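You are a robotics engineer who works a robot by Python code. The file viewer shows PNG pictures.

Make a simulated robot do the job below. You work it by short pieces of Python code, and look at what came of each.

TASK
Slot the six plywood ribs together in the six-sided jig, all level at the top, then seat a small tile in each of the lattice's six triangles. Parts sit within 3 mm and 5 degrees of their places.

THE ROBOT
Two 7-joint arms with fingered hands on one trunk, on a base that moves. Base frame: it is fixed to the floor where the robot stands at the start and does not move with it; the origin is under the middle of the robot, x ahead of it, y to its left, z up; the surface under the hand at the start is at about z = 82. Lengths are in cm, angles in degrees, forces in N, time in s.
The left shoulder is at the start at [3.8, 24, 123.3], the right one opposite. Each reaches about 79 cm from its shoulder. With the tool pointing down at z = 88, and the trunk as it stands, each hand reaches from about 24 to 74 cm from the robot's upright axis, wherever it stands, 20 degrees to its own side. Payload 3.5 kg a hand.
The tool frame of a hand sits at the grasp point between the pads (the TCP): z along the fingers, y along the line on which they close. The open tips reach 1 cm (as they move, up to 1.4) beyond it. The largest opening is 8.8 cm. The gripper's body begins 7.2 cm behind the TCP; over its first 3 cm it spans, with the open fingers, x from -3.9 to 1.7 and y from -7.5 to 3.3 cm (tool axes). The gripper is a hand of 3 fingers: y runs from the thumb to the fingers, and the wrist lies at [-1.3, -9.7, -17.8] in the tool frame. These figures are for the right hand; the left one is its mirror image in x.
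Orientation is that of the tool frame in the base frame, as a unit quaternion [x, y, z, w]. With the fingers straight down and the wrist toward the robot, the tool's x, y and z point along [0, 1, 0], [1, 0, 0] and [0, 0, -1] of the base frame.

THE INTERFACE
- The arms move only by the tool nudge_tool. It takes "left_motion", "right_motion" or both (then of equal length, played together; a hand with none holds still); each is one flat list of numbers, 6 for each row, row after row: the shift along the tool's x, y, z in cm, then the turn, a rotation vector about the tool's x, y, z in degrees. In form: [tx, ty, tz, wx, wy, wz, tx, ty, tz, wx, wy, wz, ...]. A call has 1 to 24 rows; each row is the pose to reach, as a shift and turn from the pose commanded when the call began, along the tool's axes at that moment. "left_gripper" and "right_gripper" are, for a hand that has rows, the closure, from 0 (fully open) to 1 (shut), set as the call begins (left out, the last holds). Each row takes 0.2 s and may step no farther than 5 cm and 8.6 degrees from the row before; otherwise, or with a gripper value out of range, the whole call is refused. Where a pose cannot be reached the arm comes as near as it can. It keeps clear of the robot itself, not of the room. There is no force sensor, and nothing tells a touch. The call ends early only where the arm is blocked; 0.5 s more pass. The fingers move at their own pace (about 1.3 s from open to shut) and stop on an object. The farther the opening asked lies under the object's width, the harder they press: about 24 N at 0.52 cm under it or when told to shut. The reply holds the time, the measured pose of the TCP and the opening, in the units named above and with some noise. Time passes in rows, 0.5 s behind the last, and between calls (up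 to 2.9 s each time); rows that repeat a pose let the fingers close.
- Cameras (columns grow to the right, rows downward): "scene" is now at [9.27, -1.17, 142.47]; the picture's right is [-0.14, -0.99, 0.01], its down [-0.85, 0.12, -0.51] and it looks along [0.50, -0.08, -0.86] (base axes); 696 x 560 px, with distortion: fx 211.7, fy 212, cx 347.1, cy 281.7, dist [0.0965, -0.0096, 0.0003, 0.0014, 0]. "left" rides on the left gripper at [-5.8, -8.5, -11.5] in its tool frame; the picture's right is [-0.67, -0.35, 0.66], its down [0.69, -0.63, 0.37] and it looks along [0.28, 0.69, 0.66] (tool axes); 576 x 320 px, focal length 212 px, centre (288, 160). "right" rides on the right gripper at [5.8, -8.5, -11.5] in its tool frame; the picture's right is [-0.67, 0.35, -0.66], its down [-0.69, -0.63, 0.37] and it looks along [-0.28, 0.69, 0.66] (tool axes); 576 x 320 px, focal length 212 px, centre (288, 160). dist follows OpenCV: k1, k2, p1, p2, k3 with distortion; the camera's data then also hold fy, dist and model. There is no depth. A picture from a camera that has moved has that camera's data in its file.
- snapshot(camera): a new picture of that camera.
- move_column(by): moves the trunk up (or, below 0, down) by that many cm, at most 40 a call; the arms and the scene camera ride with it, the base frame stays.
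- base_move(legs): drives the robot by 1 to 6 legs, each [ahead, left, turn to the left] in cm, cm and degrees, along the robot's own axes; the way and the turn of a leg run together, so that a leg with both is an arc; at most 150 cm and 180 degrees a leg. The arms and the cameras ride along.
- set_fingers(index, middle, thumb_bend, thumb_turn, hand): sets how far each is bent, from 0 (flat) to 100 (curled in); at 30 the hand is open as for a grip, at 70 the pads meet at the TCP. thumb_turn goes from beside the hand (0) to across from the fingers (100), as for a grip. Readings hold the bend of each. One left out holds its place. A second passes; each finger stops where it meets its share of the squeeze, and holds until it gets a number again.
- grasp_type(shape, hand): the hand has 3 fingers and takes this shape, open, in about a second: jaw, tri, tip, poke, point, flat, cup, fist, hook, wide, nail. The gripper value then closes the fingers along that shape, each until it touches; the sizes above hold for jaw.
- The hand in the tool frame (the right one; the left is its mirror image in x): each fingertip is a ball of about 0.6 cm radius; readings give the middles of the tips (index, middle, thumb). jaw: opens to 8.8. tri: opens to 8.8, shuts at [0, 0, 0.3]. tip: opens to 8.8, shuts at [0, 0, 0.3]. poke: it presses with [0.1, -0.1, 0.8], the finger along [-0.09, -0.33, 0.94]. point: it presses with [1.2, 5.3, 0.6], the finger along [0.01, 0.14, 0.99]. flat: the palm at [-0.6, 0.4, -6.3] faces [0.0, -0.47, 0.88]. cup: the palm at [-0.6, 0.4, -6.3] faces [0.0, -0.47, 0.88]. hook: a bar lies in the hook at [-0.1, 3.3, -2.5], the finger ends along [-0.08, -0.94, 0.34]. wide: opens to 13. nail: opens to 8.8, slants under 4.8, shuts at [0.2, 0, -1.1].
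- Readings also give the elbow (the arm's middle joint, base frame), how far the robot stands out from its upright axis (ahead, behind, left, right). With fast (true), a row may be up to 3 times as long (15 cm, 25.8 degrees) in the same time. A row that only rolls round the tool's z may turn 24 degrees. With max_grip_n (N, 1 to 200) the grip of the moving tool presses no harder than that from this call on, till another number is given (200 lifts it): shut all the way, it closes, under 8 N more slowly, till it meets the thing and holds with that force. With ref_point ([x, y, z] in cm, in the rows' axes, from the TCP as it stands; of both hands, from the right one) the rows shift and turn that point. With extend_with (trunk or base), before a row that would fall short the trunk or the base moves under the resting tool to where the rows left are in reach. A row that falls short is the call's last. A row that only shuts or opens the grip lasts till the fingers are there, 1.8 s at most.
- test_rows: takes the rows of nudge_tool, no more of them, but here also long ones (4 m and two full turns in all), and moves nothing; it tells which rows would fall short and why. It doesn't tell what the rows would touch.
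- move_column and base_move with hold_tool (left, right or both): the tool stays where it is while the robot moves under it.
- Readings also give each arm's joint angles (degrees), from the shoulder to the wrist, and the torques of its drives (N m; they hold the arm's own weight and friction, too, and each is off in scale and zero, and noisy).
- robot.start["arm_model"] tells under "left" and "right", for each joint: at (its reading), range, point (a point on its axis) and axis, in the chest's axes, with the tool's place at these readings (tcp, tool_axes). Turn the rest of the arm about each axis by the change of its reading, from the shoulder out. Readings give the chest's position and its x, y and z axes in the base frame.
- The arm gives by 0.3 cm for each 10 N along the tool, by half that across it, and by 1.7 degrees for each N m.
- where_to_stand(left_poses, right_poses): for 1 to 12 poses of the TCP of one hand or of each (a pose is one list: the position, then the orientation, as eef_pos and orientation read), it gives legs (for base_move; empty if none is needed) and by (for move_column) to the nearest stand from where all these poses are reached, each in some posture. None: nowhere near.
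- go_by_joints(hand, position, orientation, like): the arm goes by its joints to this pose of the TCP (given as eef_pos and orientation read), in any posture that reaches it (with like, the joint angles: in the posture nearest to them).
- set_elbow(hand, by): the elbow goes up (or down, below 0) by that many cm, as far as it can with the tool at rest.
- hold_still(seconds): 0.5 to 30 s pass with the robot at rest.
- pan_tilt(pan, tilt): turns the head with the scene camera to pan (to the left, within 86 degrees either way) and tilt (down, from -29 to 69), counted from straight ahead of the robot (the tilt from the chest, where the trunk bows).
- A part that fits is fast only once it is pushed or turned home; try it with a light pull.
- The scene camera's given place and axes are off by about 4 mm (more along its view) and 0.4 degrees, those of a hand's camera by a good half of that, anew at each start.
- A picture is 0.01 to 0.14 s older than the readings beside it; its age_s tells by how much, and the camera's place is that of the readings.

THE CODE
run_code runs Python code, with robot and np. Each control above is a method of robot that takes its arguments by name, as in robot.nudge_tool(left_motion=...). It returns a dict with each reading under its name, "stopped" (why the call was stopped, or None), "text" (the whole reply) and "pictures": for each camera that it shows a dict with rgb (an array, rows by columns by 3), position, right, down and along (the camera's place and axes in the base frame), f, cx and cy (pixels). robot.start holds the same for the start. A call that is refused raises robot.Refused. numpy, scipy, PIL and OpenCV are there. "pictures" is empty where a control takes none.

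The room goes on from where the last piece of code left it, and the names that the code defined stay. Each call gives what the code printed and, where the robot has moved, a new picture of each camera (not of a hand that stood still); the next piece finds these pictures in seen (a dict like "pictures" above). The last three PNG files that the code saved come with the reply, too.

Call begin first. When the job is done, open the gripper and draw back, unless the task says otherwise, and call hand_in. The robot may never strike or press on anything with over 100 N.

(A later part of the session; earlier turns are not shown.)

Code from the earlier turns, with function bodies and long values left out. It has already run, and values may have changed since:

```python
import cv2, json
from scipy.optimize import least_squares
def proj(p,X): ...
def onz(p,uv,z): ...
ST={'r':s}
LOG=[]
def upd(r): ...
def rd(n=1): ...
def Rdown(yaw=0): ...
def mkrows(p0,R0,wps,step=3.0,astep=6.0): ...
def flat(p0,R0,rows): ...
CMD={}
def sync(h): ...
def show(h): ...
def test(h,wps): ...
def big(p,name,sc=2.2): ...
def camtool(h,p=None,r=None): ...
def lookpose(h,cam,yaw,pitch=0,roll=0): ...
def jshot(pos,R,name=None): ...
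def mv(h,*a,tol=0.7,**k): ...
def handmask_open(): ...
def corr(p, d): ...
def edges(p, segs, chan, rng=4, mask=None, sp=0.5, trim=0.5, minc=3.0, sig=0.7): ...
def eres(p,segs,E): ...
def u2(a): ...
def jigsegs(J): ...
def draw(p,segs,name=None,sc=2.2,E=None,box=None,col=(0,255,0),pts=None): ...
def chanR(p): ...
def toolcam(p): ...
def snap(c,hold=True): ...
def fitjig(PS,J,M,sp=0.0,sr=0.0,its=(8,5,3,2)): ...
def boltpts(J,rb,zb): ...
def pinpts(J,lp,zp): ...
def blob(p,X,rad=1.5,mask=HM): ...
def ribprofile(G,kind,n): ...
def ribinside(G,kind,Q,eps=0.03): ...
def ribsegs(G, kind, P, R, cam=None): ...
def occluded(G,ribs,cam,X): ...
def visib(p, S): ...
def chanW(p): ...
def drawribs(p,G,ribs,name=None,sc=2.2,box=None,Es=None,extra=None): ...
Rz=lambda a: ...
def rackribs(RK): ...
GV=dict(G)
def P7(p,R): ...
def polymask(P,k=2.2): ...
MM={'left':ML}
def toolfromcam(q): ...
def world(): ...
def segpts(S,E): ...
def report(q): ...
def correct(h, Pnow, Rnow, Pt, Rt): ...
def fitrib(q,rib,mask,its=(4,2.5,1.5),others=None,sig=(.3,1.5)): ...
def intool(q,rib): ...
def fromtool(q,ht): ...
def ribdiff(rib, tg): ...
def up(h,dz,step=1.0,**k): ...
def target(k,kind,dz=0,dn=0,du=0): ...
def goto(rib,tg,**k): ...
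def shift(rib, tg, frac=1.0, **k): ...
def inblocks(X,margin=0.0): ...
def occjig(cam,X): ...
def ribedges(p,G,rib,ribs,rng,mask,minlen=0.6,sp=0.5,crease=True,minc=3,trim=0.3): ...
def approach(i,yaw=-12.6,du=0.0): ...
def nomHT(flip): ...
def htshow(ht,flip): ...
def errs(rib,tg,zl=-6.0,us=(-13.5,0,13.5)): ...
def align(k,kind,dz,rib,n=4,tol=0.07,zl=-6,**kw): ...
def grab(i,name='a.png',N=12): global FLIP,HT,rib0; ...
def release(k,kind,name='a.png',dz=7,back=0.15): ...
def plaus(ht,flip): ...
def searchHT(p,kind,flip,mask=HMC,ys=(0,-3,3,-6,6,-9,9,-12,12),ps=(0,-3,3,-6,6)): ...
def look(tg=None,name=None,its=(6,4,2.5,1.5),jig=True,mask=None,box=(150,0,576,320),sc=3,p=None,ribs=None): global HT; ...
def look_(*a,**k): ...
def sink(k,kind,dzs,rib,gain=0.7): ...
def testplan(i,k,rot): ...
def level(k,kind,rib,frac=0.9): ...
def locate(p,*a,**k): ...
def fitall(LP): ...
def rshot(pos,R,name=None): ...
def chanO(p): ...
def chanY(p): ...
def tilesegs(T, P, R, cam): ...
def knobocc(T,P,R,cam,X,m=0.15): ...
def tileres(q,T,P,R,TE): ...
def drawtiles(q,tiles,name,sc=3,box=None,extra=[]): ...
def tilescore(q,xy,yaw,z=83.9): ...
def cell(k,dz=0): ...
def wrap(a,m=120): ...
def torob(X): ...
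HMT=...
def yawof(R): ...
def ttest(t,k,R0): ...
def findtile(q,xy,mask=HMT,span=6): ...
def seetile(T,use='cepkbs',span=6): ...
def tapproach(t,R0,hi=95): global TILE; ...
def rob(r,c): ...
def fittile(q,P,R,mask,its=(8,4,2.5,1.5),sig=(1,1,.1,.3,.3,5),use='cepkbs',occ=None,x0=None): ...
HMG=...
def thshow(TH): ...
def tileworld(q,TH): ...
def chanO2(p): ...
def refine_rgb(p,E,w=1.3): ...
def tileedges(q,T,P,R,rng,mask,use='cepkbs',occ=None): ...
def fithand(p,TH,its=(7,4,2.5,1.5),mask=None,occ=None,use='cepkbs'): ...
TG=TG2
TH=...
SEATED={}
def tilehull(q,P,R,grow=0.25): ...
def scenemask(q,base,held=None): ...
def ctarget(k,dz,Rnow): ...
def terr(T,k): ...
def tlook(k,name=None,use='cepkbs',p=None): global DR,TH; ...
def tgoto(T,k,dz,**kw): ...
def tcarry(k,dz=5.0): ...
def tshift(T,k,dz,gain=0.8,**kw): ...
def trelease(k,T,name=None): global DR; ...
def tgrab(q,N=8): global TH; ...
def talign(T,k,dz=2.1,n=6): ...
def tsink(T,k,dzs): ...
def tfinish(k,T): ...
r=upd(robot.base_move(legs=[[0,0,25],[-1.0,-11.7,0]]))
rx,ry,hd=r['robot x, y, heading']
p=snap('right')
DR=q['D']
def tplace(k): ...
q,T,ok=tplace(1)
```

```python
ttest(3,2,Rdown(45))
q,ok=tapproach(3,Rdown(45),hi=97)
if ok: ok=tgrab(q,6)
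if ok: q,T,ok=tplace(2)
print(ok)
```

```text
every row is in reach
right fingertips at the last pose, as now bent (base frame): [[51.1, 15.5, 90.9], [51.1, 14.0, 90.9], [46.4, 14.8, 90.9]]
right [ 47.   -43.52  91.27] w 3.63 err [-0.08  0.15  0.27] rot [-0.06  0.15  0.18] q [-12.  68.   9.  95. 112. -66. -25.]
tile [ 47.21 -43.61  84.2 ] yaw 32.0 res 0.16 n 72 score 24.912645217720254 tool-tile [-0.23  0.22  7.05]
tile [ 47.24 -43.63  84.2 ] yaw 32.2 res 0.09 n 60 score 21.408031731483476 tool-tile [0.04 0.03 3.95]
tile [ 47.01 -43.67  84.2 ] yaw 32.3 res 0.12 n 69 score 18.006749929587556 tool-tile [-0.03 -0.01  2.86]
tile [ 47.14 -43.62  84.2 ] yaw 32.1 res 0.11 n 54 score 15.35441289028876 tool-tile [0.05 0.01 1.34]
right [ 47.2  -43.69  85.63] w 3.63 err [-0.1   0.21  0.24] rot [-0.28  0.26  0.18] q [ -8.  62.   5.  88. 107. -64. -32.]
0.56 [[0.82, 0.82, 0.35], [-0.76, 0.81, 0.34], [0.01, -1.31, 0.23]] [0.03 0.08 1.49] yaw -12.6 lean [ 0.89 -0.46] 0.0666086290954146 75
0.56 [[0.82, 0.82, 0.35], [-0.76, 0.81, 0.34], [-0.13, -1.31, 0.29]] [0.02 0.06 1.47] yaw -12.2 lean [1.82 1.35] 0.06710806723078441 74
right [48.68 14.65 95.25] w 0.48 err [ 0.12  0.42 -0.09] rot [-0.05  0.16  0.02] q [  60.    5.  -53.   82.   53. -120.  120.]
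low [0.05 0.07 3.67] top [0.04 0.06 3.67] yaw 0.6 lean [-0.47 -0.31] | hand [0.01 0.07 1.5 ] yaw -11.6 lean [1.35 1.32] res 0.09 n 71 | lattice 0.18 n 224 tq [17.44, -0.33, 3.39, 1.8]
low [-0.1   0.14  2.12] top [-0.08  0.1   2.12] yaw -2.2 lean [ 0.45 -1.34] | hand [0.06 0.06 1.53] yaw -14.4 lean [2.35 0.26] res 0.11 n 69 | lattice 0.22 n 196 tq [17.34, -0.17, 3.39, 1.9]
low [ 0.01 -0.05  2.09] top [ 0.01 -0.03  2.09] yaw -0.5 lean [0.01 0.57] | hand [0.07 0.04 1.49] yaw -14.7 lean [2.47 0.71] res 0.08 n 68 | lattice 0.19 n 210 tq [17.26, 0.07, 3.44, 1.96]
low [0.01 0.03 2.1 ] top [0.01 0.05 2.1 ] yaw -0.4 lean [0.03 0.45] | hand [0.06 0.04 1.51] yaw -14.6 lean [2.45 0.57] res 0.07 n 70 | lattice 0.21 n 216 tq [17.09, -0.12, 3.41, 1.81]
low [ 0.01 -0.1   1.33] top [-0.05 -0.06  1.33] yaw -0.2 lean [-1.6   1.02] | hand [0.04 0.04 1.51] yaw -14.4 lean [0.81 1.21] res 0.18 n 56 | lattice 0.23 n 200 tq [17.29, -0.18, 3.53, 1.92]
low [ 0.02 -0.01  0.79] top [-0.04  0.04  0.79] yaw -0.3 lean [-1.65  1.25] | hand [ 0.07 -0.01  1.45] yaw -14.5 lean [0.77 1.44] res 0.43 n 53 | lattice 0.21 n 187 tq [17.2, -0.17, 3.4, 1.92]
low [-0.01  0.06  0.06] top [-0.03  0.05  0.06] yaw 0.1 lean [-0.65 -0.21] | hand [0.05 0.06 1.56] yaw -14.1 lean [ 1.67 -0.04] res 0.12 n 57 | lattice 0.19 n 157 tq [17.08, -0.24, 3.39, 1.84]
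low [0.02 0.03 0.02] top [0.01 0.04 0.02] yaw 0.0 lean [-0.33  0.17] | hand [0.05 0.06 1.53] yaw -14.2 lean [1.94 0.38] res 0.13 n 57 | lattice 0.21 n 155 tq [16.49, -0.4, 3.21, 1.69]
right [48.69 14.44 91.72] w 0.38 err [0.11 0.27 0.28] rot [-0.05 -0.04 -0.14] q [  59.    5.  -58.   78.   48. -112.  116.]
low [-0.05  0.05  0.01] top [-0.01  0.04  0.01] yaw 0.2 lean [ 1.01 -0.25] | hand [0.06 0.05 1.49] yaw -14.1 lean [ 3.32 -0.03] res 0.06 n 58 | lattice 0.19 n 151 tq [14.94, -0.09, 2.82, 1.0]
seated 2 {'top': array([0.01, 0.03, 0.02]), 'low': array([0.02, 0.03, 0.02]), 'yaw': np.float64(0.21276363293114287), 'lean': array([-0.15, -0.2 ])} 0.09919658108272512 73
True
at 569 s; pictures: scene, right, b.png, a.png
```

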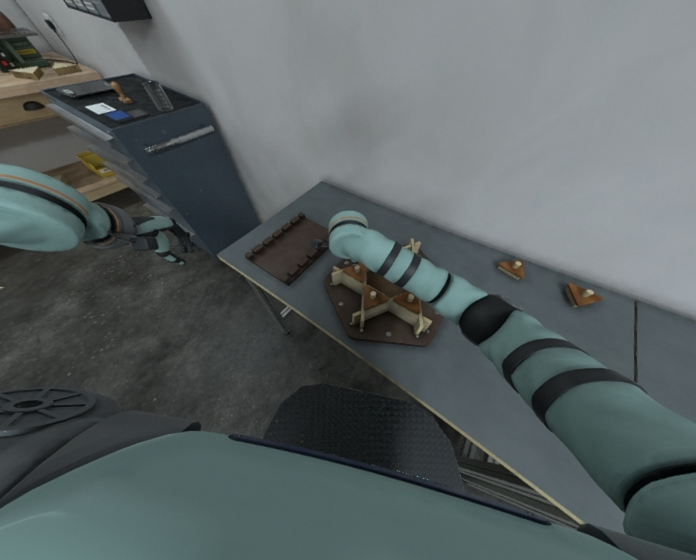

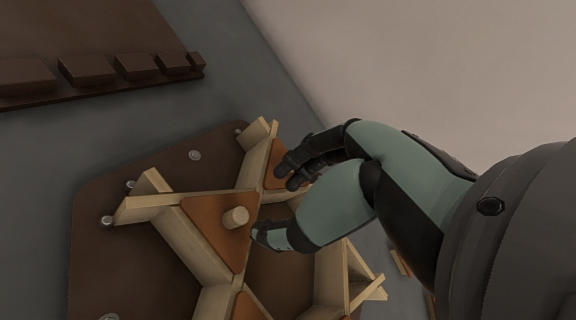

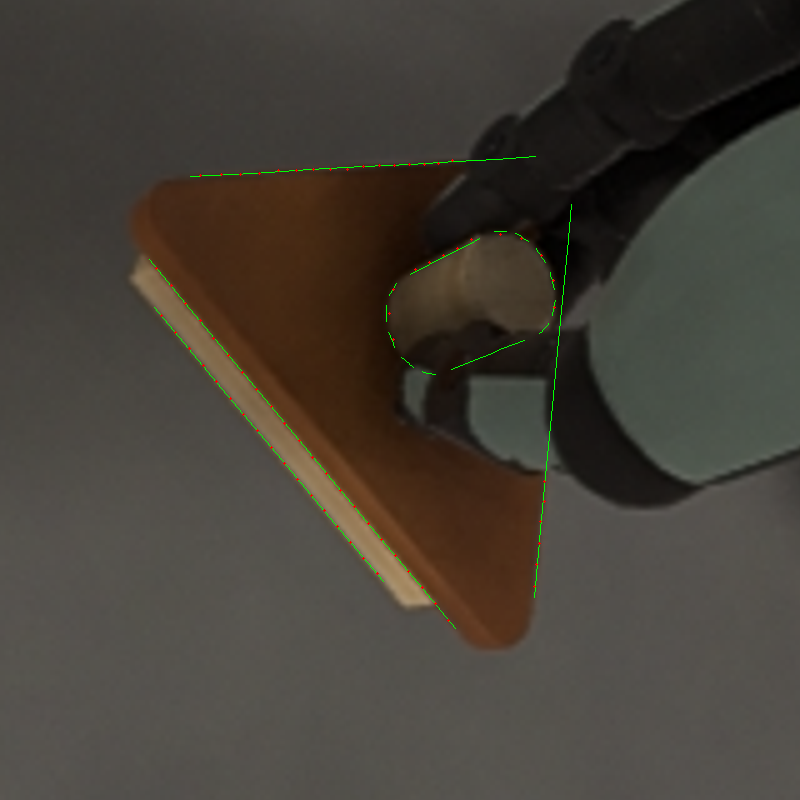

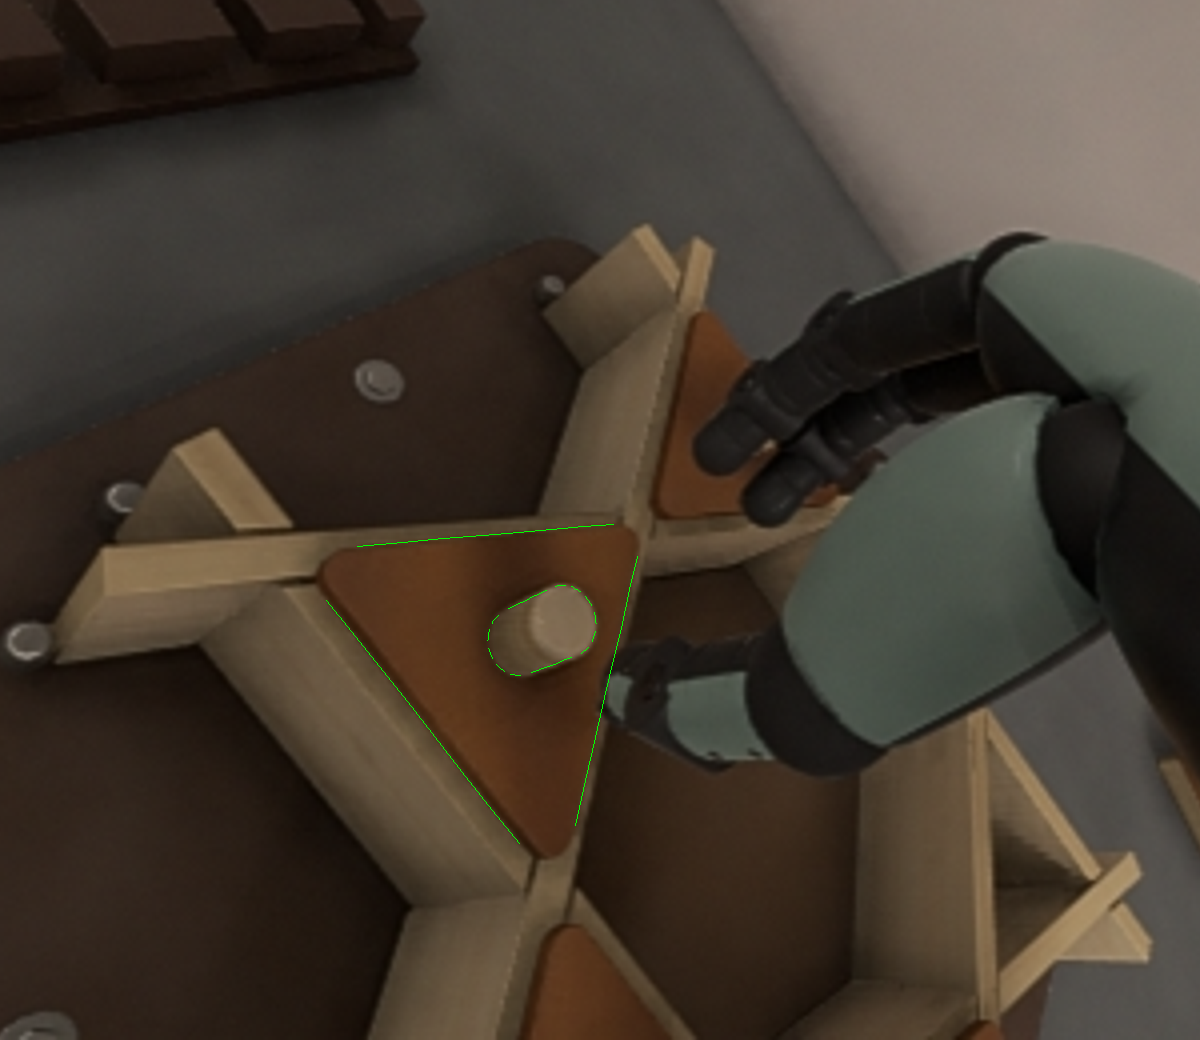

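```python
mv('right',wps=[(CMD['right'][0]+[0,0,4],CMD['right'][1]),([60,-22,106],Rdown(-5))])
r=upd(robot.move_column(by=-8)); sync('left'); sync('right'); show('right'); show('left'); print(r['chest position'],r['chest axes'],r['right_elbow'])
ttest(0,0,Rdown(-8)); ttest(1,5,Rdown(-15))
q,ok=tapproach(0,Rdown(-8),hi=97)
print(ok,ST['r']['right_elbow'])
drawtiles(q,[TILE],'a.png',3,(100,0,526,320))
```

```text
right [ 60.05 -21.65 106.08] w 3.45 err [0.05 0.35 0.08] rot [ 0.16 -0.01  0.22] q [  45.   57.  -24.  105.   78. -112.   89.]
right [ 60.1  -21.9   98.22] w 3.45 err [0. 0. 0.] rot [0. 0. 0.] q [  53.   71.  -34.  112.   83. -103.   96.]
left [ 25.69  45.33 100.15] w 2.24 err [0. 0. 0.] rot [0. 0. 0.] q [ 28. 142. -45. 140.  71. -24.  83.]
[1.95, -2.43, 114.96] [[0.9662, 0.2167, -0.1393], [-0.2188, 0.9758, 0.0003], [0.136, 0.0302, 0.9902]] [33.82, -45.42, 110.94]
every row is in reach
right fingertips at the last pose, as now bent (base frame): [[64.2, 3.6, 90.7], [64.3, 2.1, 90.7], [59.4, 2.3, 90.7]]
every row is in reach
right fingertips at the last pose, as now bent (base frame): [[57.4, -4.7, 90.7], [57.0, -6.1, 90.7], [52.4, -4.8, 90.7]]
right [ 74.72 -31.44  90.8 ] w 3.67 err [-0.06  0.25 -0.2 ] rot [ 0.    0.   -0.03] q [ 58.  57. -33.  63.  69. -75.  55.]
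tile [ 74.38 -31.61  84.2 ] yaw -28.6 res 0.22 n 70 score 23.495909121841795 tool-tile [0.35 0.26 6.62]
tile [ 74.35 -31.64  84.2 ] yaw -28.4 res 0.09 n 60 score 21.47243416541789 tool-tile [-0.06 -0.05  4.13]
tile [ 74.42 -31.65  84.2 ] yaw -28.3 res 0.08 n 68 score 17.903850346611367 tool-tile [0.01 0.   2.87]
tile [ 74.34 -31.63  84.2 ] yaw -28.4 res 0.07 n 55 score 16.107044495001944 tool-tile [ 0.05 -0.02  1.23]
right [ 74.39 -31.73  85.47] w 3.67 err [-0.1   0.17 -0.16] rot [-0.03 -0.27  0.05] q [ 54.  54. -34.  60.  64. -68.  53.]
True [36.68, -39.06, 104.83]
at 582 s; pictures: scene, right, left, a.png
```

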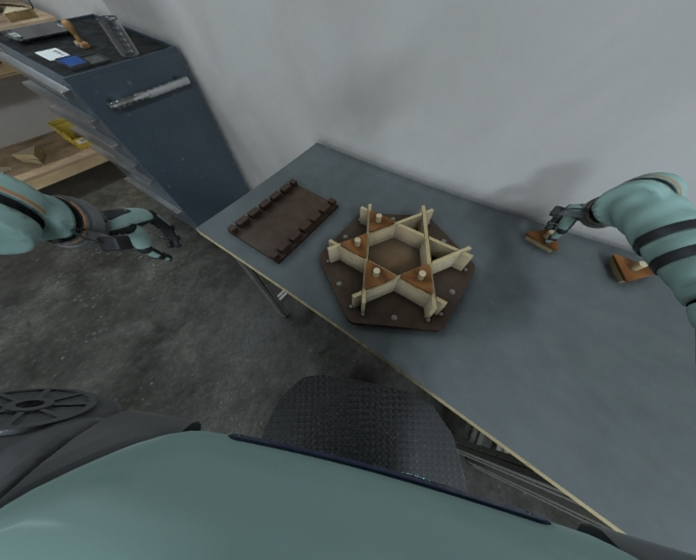

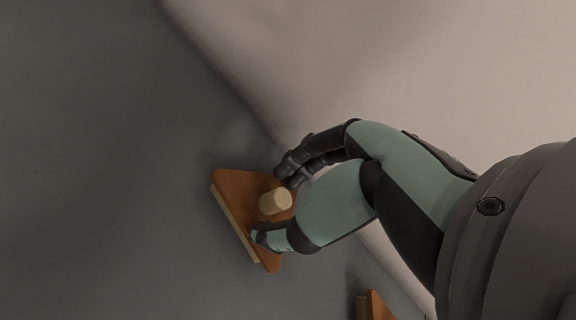

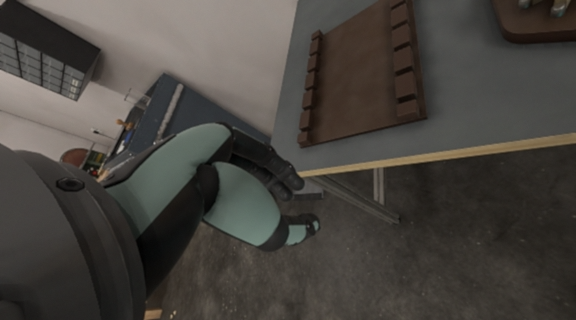

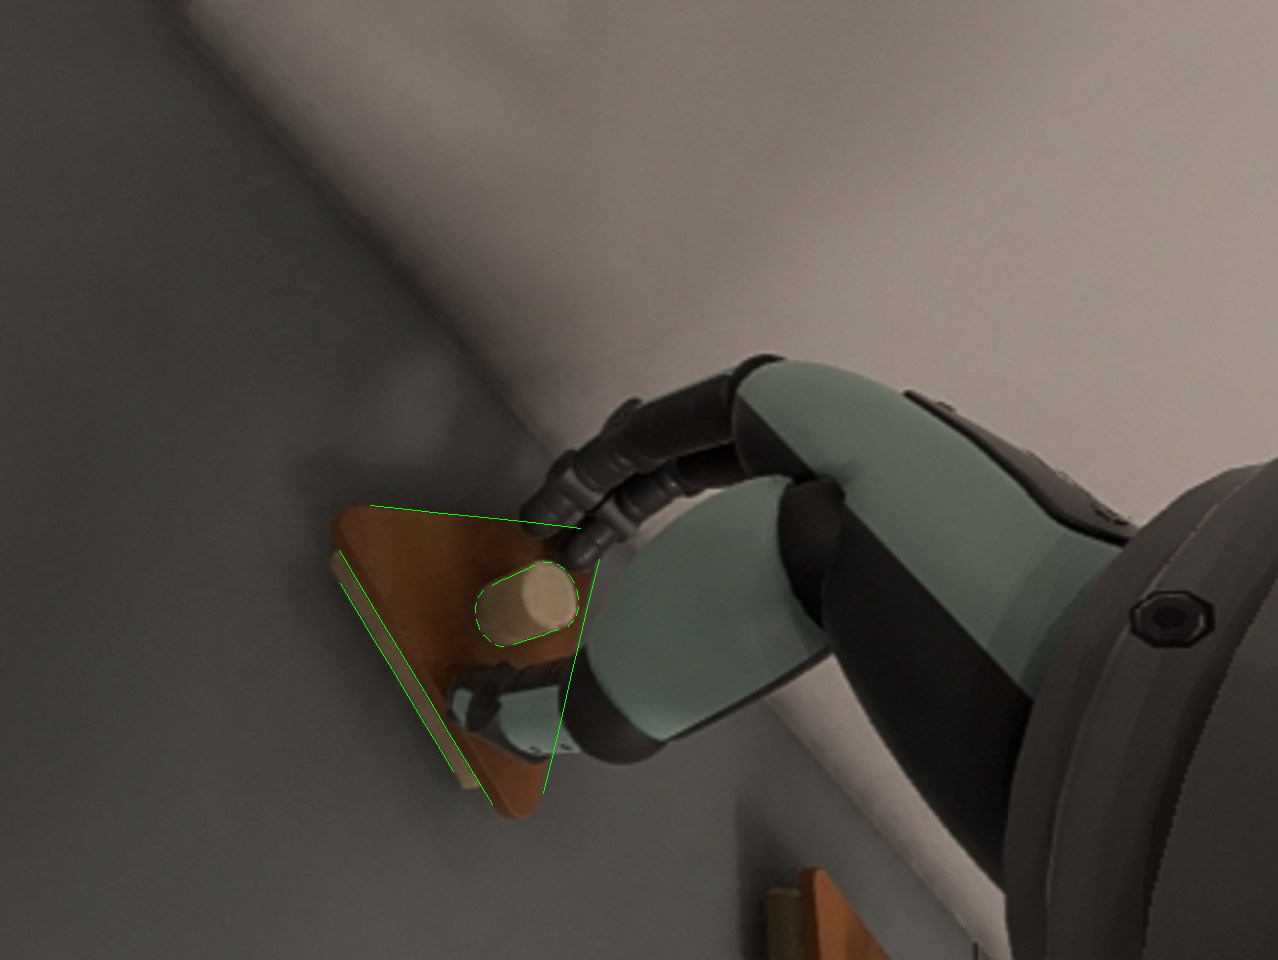

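```python
ok=tgrab(q,6)
if ok:
    tcarry(0,4.0); print('elbow',ST['r']['right_elbow']); q,T,e=tlook(0)
    if ST['r']['right_elbow'][2]>104: q,T,ok=tfinish(0,T)
print(ok,ST['r']['right_elbow'])
```

```text
1.05 [[0.77, 0.99, 0.24], [-0.74, 0.85, 0.28], [0.09, -1.31, 0.19]] [0.06 0.09 1.33] yaw -17.9 lean [0.21 0.56] 0.0677580289463155 73
1.03 [[0.77, 0.99, 0.24], [-0.74, 0.85, 0.28], [0.05, -1.25, 0.17]] [0.08 0.13 1.36] yaw -19.4 lean [0.64 0.8 ] 0.06503476294659102 72
right [61.8   2.4  95.43] w 1.07 err [-0.16  0.29 -0.1 ] rot [-0.08  0.2   0.07] q [  72.   34.  -48.   89.   70. -107.   97.]
elbow [41.74, -26.63, 106.4]
low [-0.14  0.14  4.02] top [-0.13  0.13  4.02] yaw -1.2 lean [ 0.27 -0.4 ] | hand [0.05 0.09 1.28] yaw -21.0 lean [1.07 0.72] res 0.11 n 69 | lattice 0.36 n 104 tq [19.92, 3.86, 4.31, 0.97]
low [-0.01  0.18  2.15] top [0.03 0.11 2.14] yaw -0.0 lean [ 1.09 -1.78] | hand [0.08 0.06 1.28] yaw -20.8 lean [ 2.23 -1.24] res 0.11 n 71 | lattice 0.43 n 89 tq [19.74, 3.97, 4.29, 0.95]
low [ 0.06 -0.1   2.01] top [ 0.06 -0.1   2.01] yaw -0.1 lean [ 0.05 -0.15] | hand [0.08 0.07 1.3 ] yaw -21.0 lean [ 2.3  -1.09] res 0.13 n 71 | lattice 0.51 n 89 tq [19.7, 3.66, 4.34, 0.9]
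low [-0.01 -0.25  2.11] top [-0.02 -0.13  2.11] yaw -0.2 lean [-0.25  3.11] | hand [0.02 0.07 1.32] yaw -21.0 lean [2.4  2.23] res 0.09 n 70 | lattice 0.37 n 84 tq [19.6, 3.62, 4.38, 1.04]
low [ 0.02 -0.01  2.44] top [ 0.03 -0.01  2.44] yaw 0.3 lean [0.16 0.  ] | hand [0.02 0.07 1.31] yaw -20.8 lean [2.37 2.17] res 0.09 n 71 | lattice 0.38 n 101 tq [19.72, 3.41, 4.27, 1.1]
low [ 0.07 -0.05  1.27] top [ 0.07 -0.02  1.27] yaw -0.1 lean [0.15 0.71] | hand [0.   0.07 1.32] yaw -21.2 lean [2.47 2.88] res 0.14 n 55 | lattice 0.48 n 82 tq [19.68, 3.99, 4.2, 0.91]
low [-0.03 -0.1   0.73] top [-0.07 -0.03  0.73] yaw -0.3 lean [-1.24  1.79] | hand [ 0.03 -0.04  1.19] yaw -21.4 lean [1.25 4.06] res 0.20 n 53 | lattice 0.42 n 84 tq [19.55, 3.75, 4.28, 1.03]
low [ 0.06 -0.04  0.12] top [ 0.05 -0.04  0.12] yaw 1.2 lean [-0.45  0.1 ] | hand [-0.    0.07  1.3 ] yaw -20.0 lean [1.8  2.34] res 0.08 n 54 | lattice 0.34 n 71 tq [19.3, 3.56, 4.3, 1.14]
low [ 0.1  -0.02 -0.06] top [ 0.09 -0.03 -0.06] yaw 0.7 lean [-0.06 -0.33] | hand [0.02 0.09 1.35] yaw -20.6 lean [2.16 1.9 ] res 0.08 n 55 | lattice 0.36 n 67 tq [18.3, 3.64, 3.86, 1.0]
right [61.83  2.33 91.45] w 0.95 err [-0.15  0.21  0.11] rot [ 0.11  0.17 -0.02] q [ 68.  34. -50.  89.  63. -98.  94.]
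low [ 0.08  0.02 -0.04] top [ 0.07  0.02 -0.04] yaw 0.6 lean [-0.14 -0.08] | hand [0.01 0.09 1.29] yaw -20.6 lean [2.03 2.09] res 0.07 n 54 | lattice 0.44 n 66 tq [16.78, 3.35, 3.38, 0.55]
seated 0 {'top': array([-0.01,  0.04,  0.09]), 'low': array([-0.01,  0.03,  0.09]), 'yaw': np.float64(0.37844019180823807), 'lean': array([0.05, 0.09])} 0.0836931040426844 72
True [41.68, -27.0, 107.18]
at 613 s; pictures: scene, right, b.png, a.png
```

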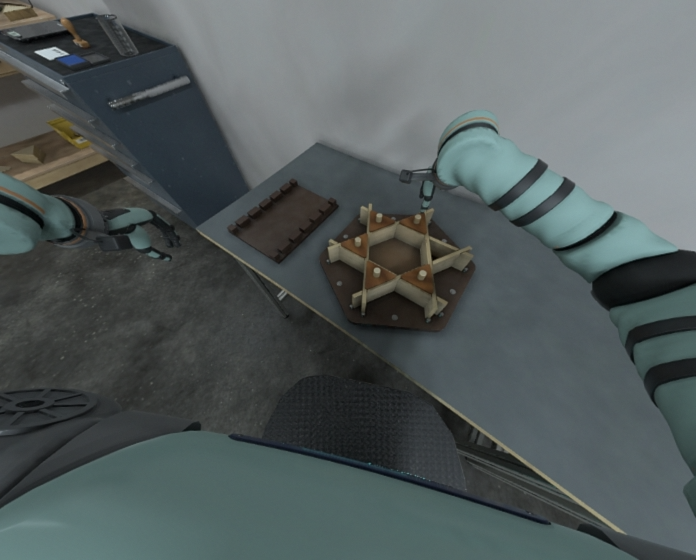

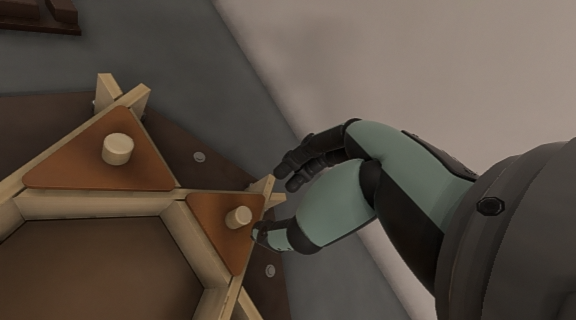

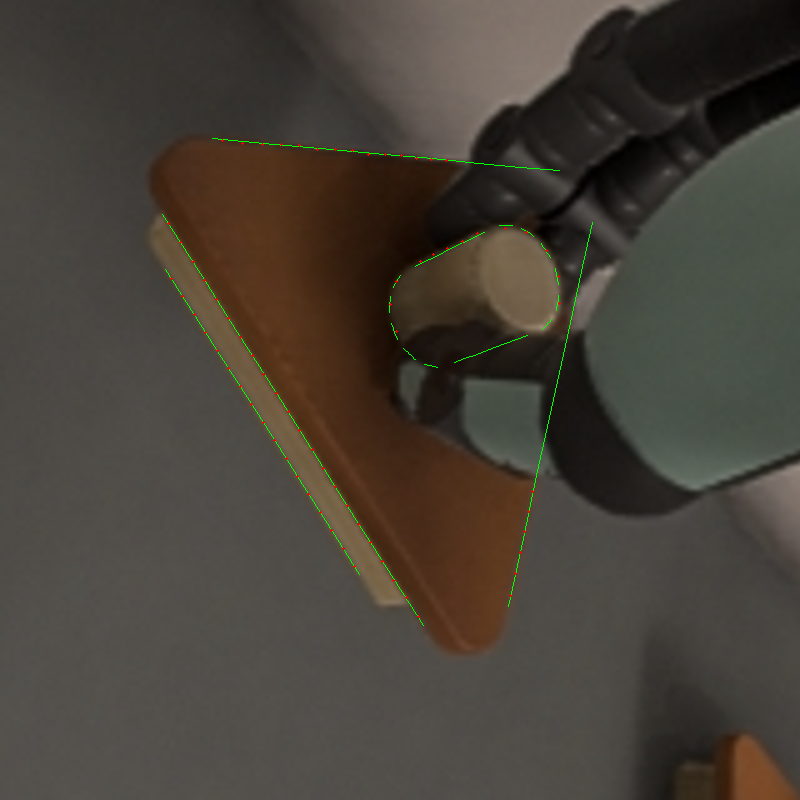

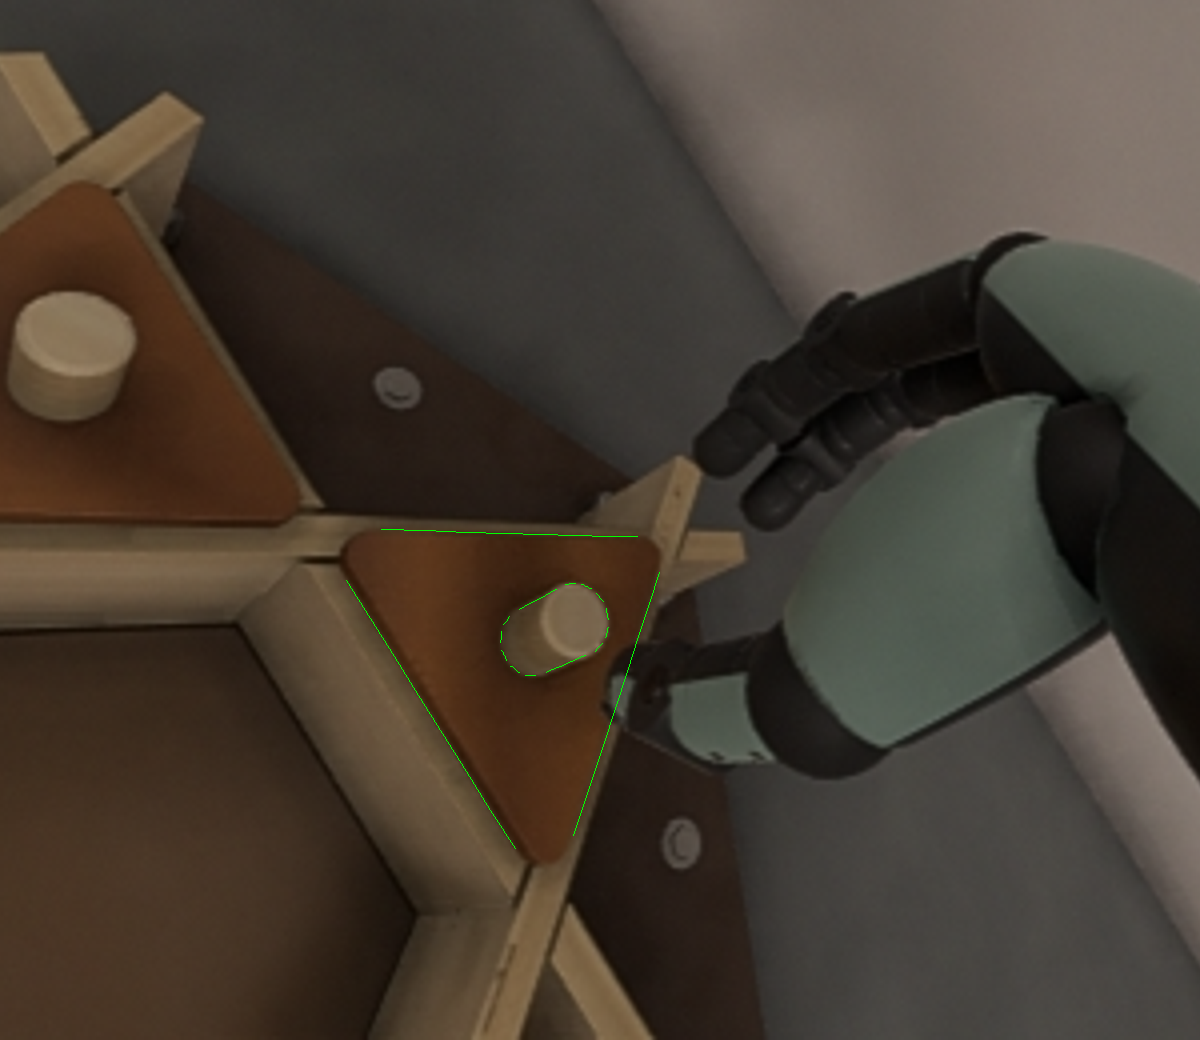

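```python
ttest(1,5,Rdown(-15))
q,ok=tapproach(1,Rdown(-15),hi=97)
if ok: ok=tgrab(q,6)
if ok:
    tcarry(5,4.0); print('elbow',ST['r']['right_elbow']); q,T,e=tlook(5,'a.png')
print(ok)
```

```text
every row is in reach
right fingertips at the last pose, as now bent (base frame): [[57.3, -4.8, 90.7], [57.0, -6.2, 90.6], [52.5, -4.8, 90.8]]
right [ 70.21 -48.62  91.06] w 3.64 err [0.02 0.25 0.06] rot [0.11 0.23 0.14] q [ 43.  71. -24.  61.  79. -68.  42.]
tile [ 69.66 -48.64  84.2 ] yaw 40.6 res 0.14 n 73 score 22.0 tool-tile [ 0.47 -0.1   6.74]
tile [ 69.6  -48.5   84.19] yaw 40.6 res 0.25 n 59 score 19.0 tool-tile [-0.05  0.02  3.85]
tile [ 69.59 -48.57  84.19] yaw 40.8 res 0.14 n 51 score 18.0 tool-tile [0.   0.   2.92]
tile [ 69.69 -48.44  84.2 ] yaw 40.7 res 0.12 n 51 score 16.0 tool-tile [-0.01  0.04  1.33]
right [ 69.64 -48.62  85.59] w 3.64 err [-0.12  0.17 -0.15] rot [-0.23  0.14  0.3 ] q [ 40.  68. -25.  59.  74. -61.  41.]
1.22 [[0.74, 1.14, 0.24], [-0.76, 0.91, 0.4], [0.0, -1.3, 0.17]] [-0.    0.08  1.34] yaw 55.7 lean [ 0.95 -0.16] 0.12779570520978903 69
1.22 [[0.74, 1.14, 0.24], [-0.65, 0.92, 0.24], [0.0, -1.3, 0.17]] [-0.02  0.16  1.45] yaw 56.3 lean [ 1.   -0.33] 0.11147439755700758 69
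right [54.83 -5.24 95.46] w 1.11 err [ 0.05  0.26 -0.05] rot [0.16 0.39 0.04] q [  71.   48.  -55.  113.   87. -129.  136.]
elbow [40.4, -32.86, 109.07]
low [-0.09  0.32  3.85] top [-0.05  0.2   3.85] yaw -1.0 lean [ 1.06 -3.36] | hand [0.07 0.11 1.43] yaw 55.6 lean [ 2.51 -3.26] res 0.13 n 65 | lattice 0.20 n 81 tq [17.13, 4.44, 4.51, 0.31]
True
at 638 s; pictures: scene, right, b.png, a.png
```

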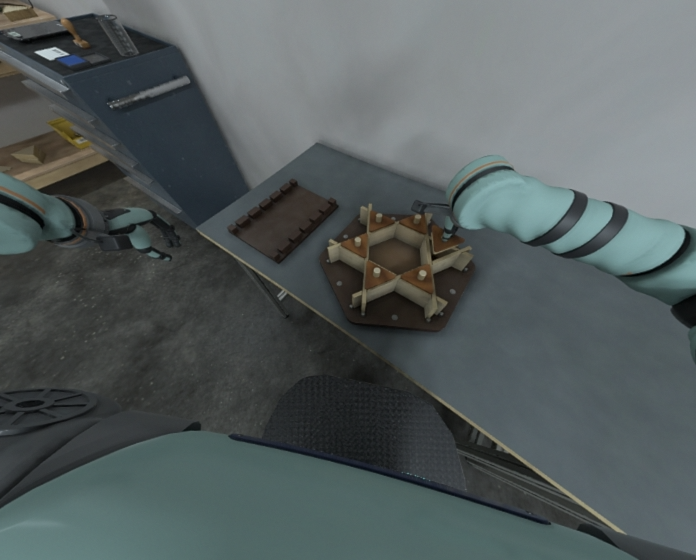

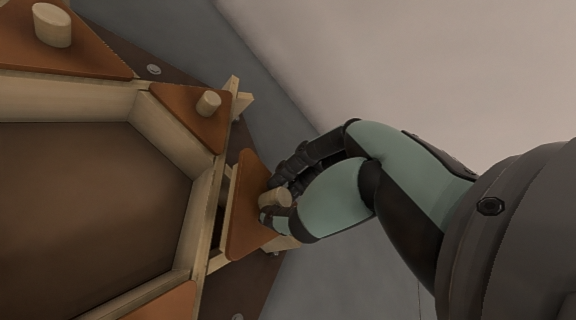

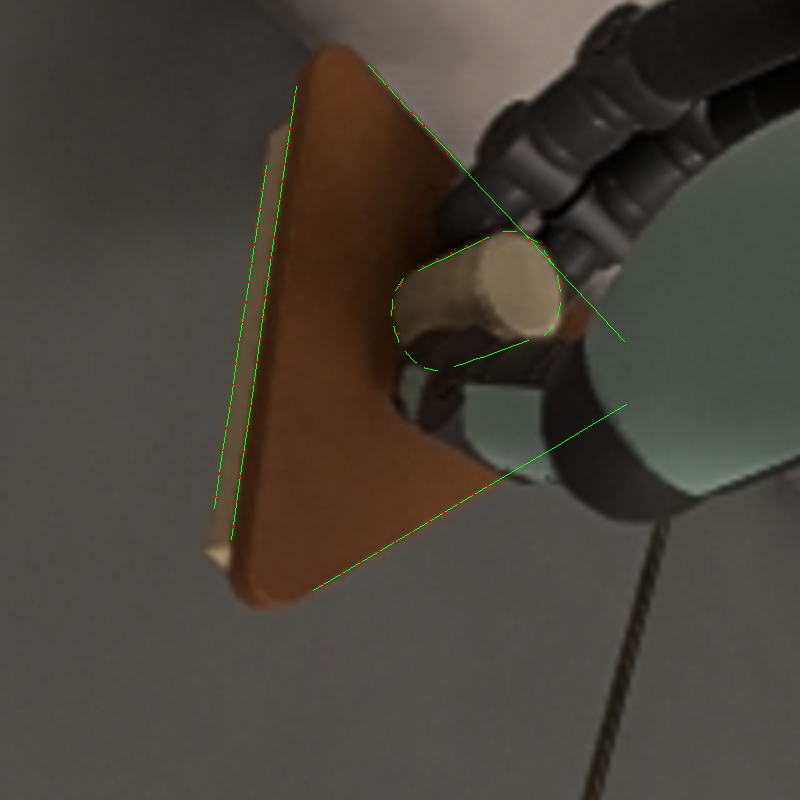

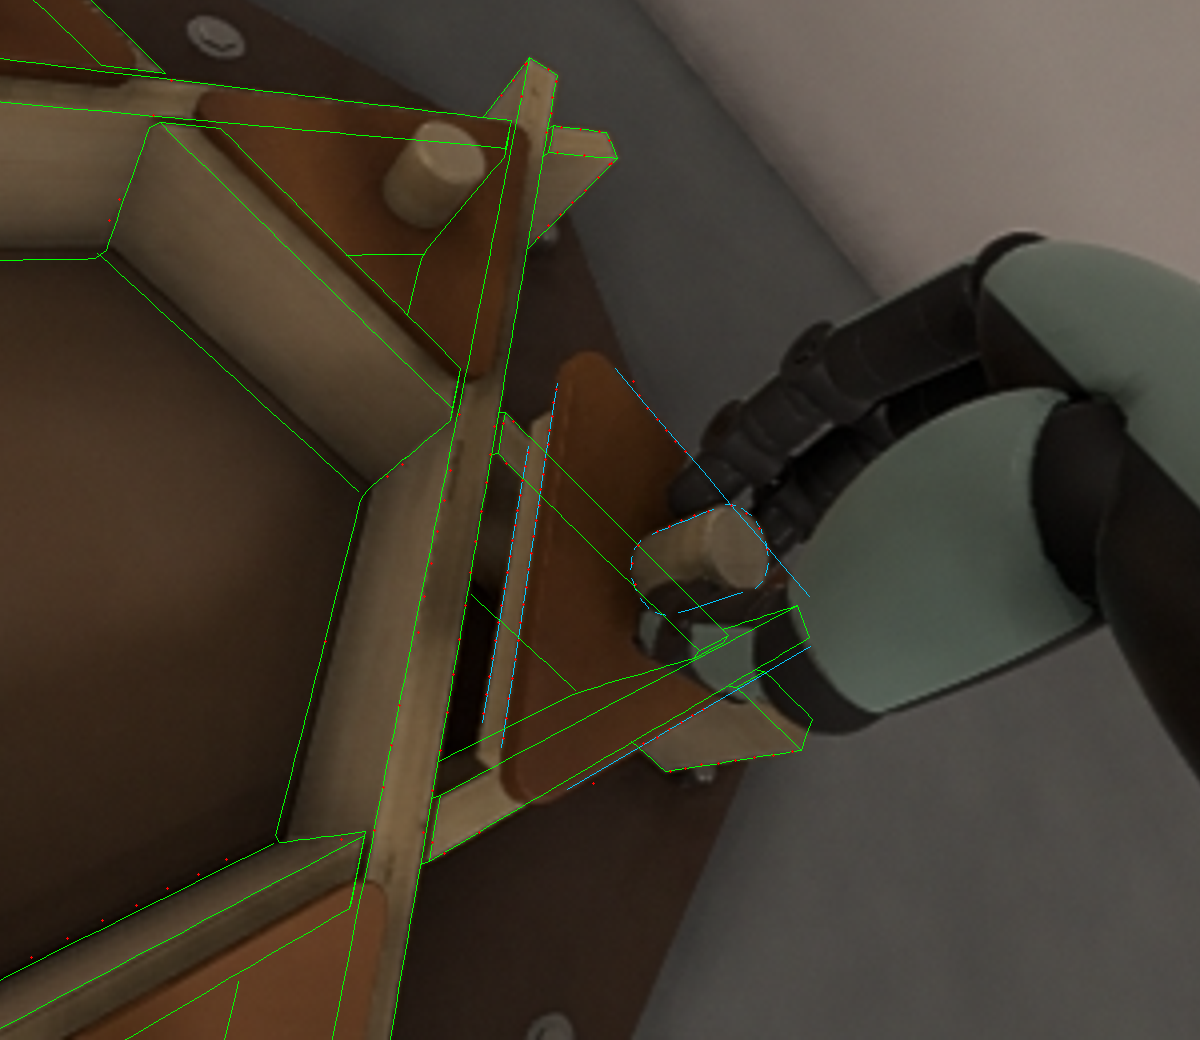

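```python
def locate2(p,base,held,D0,its=(4,2.5,1.5),skip=None):
    p0=corr(p,MM[p['cam']]); D=D0.copy()
    for rng in its:
        q=corr(p0,D); m=scenemask(q,base,held); Xs=[];Es=[]
        for rb_ in world():
            E=ribedges(q,GV,rb_,world(),rng,m,sp=0.5)
            if len(E): Xs.append(segpts(ribsegs(GV,*rb_),E)); Es.append(E)
        mh=base.astype(np.uint8).copy()
        if held:
            for X in tilehull(q,*held): cv2.fillConvexPoly(mh,cv2.convexHull(proj(q,X).round().astype(np.int32)),1)
        mh=cv2.dilate(mh,np.ones((5,5),np.uint8))>0
        for k,T in SEATED.items():
            if k==skip: continue
            S=tilesegs(TG,*T,q['position'])
            for tag,E in tileedges(q,TG,*T,rng,mh,'cekbs'): Xs.append(segpts([S[tag]],E*[0,1,1,1,1,1,1])); Es.append(E)
        X=np.concatenate(Xs);E=np.concatenate(Es)
        rf=lambda d:((proj(corr(p0,d),X)-E[:,2:4])*E[:,4:6]).sum(1)
        D=least_squares(lambda d:np.r_[rob(rf(d),0.6)/0.7,d/np.array([.2]*3+[.2]*3)],D).x
    q=corr(p0,D); q['E']=E; q['D']=D; q['res']=np.median(abs(rf(D))); return q
def tlook(k,name=None,use='cepkbs',p=None):
    global TH,DR
    p=p or snap('right'); TH,inf=fithand(p,TH,use=use)
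    q0=corr(corr(p,MM['right']),DR); q=locate2(p,HMG,tileworld(q0,TH),DR); DR=q['D']; T=tileworld(q,TH); e=terr(T,k)
    print('low',e['low'],'top',e['top'],'yaw %.1f'%wrap(e['yaw']),'lean',e['lean'],'| hand',*thshow(TH),'res %.2f n %d | lattice %.2f n %d'%(inf['res'],inf['n'],q['res'],len(q['E'])),'tq',p['read']['right_joint torques'][:4])
    if name:
        im=drawribs(q,GV,world(),None,4,(100,60,400,320),[inf['E'],q['E']],extra=list(tilesegs(TG,*T,q['position']).values())); im.save(name)
    return q,T,e
q,T,e=tlook(5,p=LOG[-1])
q,T,ok=tfinish(5,T); print(ok)
```

```text
low [-0.1   0.3   3.82] top [-0.06  0.17  3.81] yaw -0.9 lean [ 1.   -3.55] | hand [0.07 0.11 1.43] yaw 55.6 lean [ 2.52 -3.25] res 0.13 n 65 | lattice 0.22 n 252 tq [17.13, 4.44, 4.51, 0.31]
low [ 0.02 -0.13  2.43] top [-0.03 -0.04  2.42] yaw 2.3 lean [-1.25  2.31] | hand [0.01 0.1  1.46] yaw 58.0 lean [ 0.98 -0.98] res 0.15 n 67 | lattice 0.29 n 208 tq [17.25, 4.24, 4.36, 0.43]
low [-0.1   0.01  2.06] top [-0.03  0.01  2.06] yaw -0.6 lean [ 1.93 -0.16] | hand [0.04 0.04 1.4 ] yaw 57.3 lean [ 2.89 -1.43] res 0.20 n 68 | lattice 0.30 n 206 tq [17.51, 3.8, 4.5, 0.3]
low [ 0.02 -0.02  2.12] top [ 0.03 -0.03  2.12] yaw -0.2 lean [ 0.14 -0.27] | hand [0.04 0.04 1.4 ] yaw 57.2 lean [ 3.07 -1.42] res 0.14 n 67 | lattice 0.34 n 201 tq [17.45, 3.89, 4.45, 0.34]
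low [ 0.06 -0.09  1.25] top [ 0.05 -0.04  1.25] yaw -0.3 lean [-0.34  1.4 ] | hand [-0.    0.09  1.46] yaw 57.2 lean [2.35 0.23] res 0.13 n 54 | lattice 0.34 n 187 tq [17.11, 4.36, 4.47, 0.49]
low [-0.04 -0.06  0.65] top [-0.03 -0.03  0.65] yaw -0.5 lean [0.37 0.86] | hand [0.01 0.07 1.46] yaw 57.1 lean [ 3.13 -0.08] res 0.14 n 54 | lattice 0.30 n 178 tq [17.21, 4.32, 4.45, 0.43]
low [ 0.05 -0.06  0.3 ] top [ 0.05 -0.03  0.3 ] yaw -0.2 lean [0.08 0.71] | hand [0.02 0.07 1.44] yaw 57.3 lean [ 2.74 -0.35] res 0.16 n 54 | lattice 0.22 n 163 tq [17.05, 4.22, 4.5, 0.6]
low [ 0.05 -0.12 -0.07] top [ 0.02 -0.06 -0.07] yaw 0.1 lean [-0.85  1.67] | hand [-0.02  0.11  1.43] yaw 57.6 lean [1.74 0.51] res 0.13 n 53 | lattice 0.23 n 164 tq [16.42, 3.12, 4.03, 0.28]
right [54.74 -5.26 91.57] w 0.89 err [-0.08  0.26  0.12] rot [ 0.06  0.11 -0.  ] q [  67.   46.  -59.  112.   78. -126.  136.]
low [ 0.06 -0.13 -0.06] top [ 0.02 -0.06 -0.07] yaw 0.1 lean [-0.88  1.75] | hand [-0.03  0.1   1.38] yaw 57.6 lean [1.64 0.62] res 0.14 n 52 | lattice 0.23 n 156 tq [14.77, 3.35, 3.68, 0.39]
seated 5 {'top': array([-0.01,  0.02, -0.01]), 'low': array([-0.04,  0.04, -0.01]), 'yaw': np.float64(-0.24272013032612705), 'lean': array([ 0.66, -0.43])} 0.10273220022760599 75
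True
at 653 s; pictures: scene, right, a.png
```

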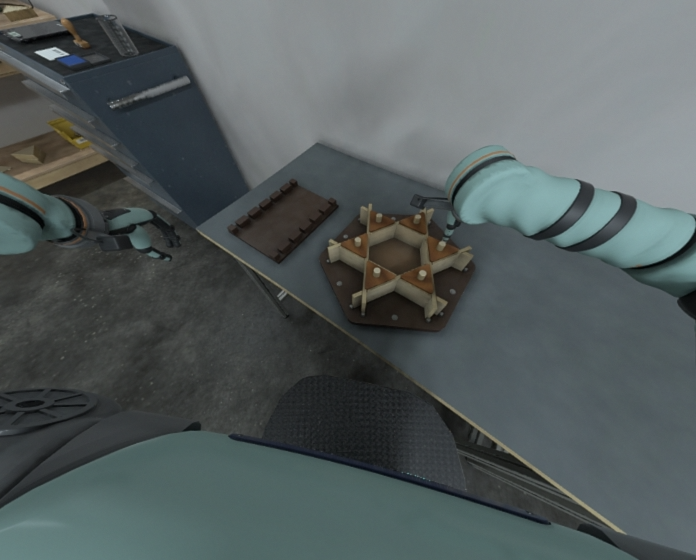

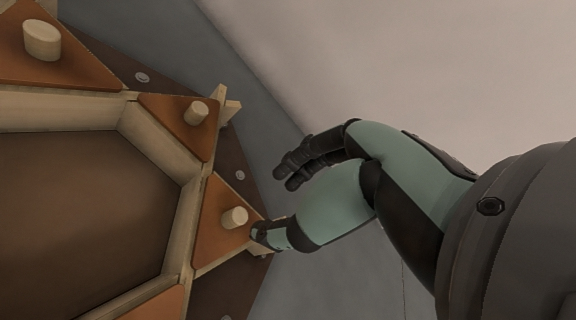

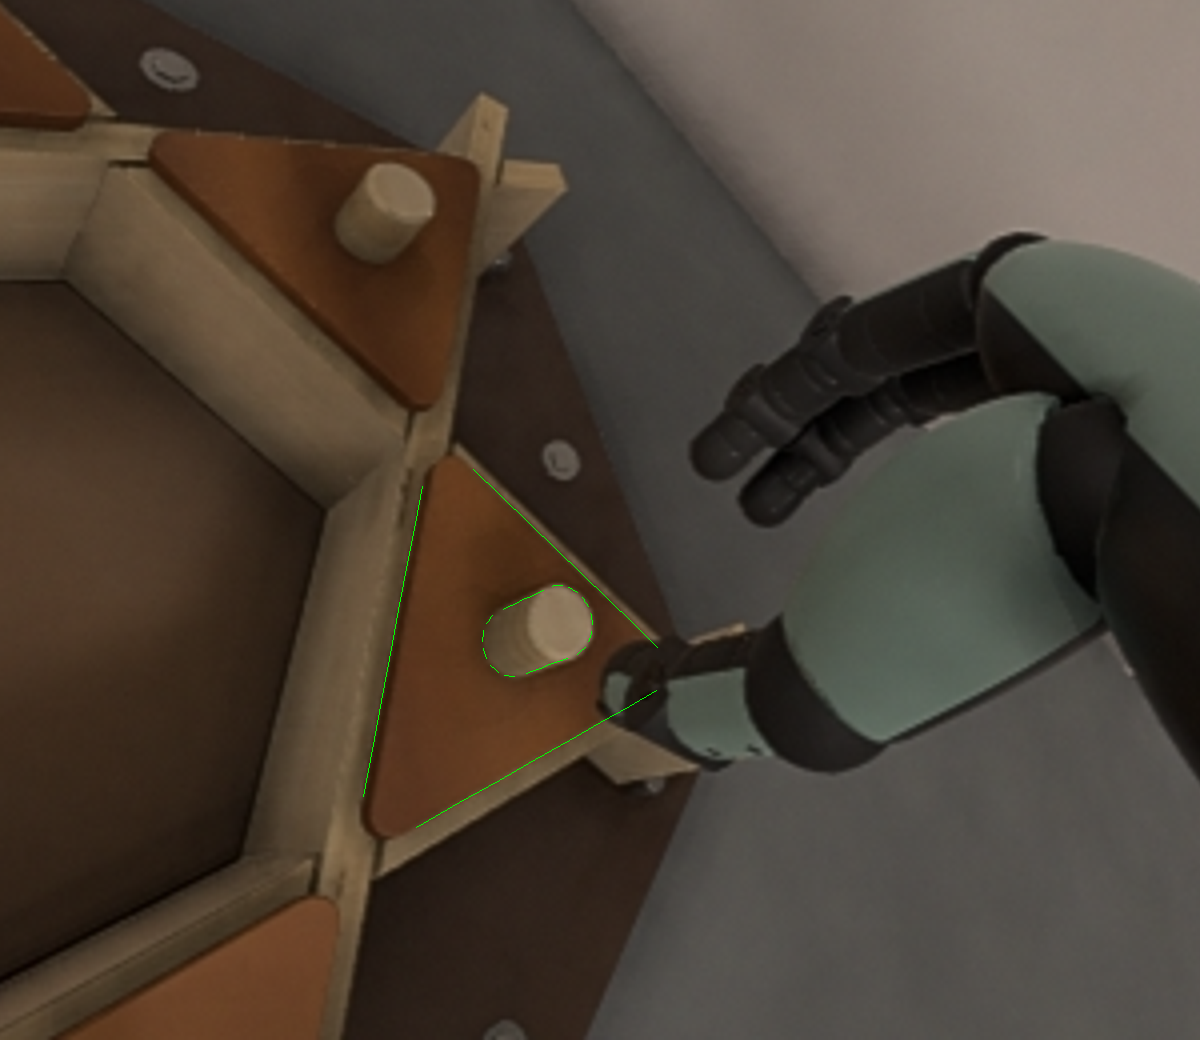

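```python
show('right'); show('left')
up('right',6,1.5)
mv('right',np.array([45,-12,103.]),Rdown(10))
show('right')
p=snap('right'); big(p,'fin_r.png')
s=snap('scene'); big(s,'fin_s.png')
```

```text
right [54.73 -5.19 97.15] w 3.37 err [-0.09  0.33 -0.  ] rot [ 0.06  0.11 -0.  ] q [  73.   48.  -56.  114.   90. -133.  140.]
left [ 25.64  45.47 100.02] w 2.24 err [-0.05  0.14 -0.13] rot [-0.13  0.22 -0.  ] q [ 27. 142. -45. 140.  71. -24.  82.]
right [ 54.75  -5.35 103.09] w 3.37 err [-0.07  0.17 -0.06] rot [0.15 0.18 0.  ] q [  81.   50.  -55.  113.  102. -138.  142.]
right [ 44.96 -11.82 103.02] w 3.37 err [-0.04  0.18  0.02] rot [-0.09  0.07 -0.18] q [  65.   67.  -37.  140.  106. -127.  125.]
right [ 44.96 -11.82 103.02] w 3.37 err [-0.04  0.18  0.02] rot [-0.09  0.07 -0.18] q [  65.   67.  -37.  140.  106. -127.  125.]
at 656 s; pictures: scene, right, fin_r.png, fin_s.png
```

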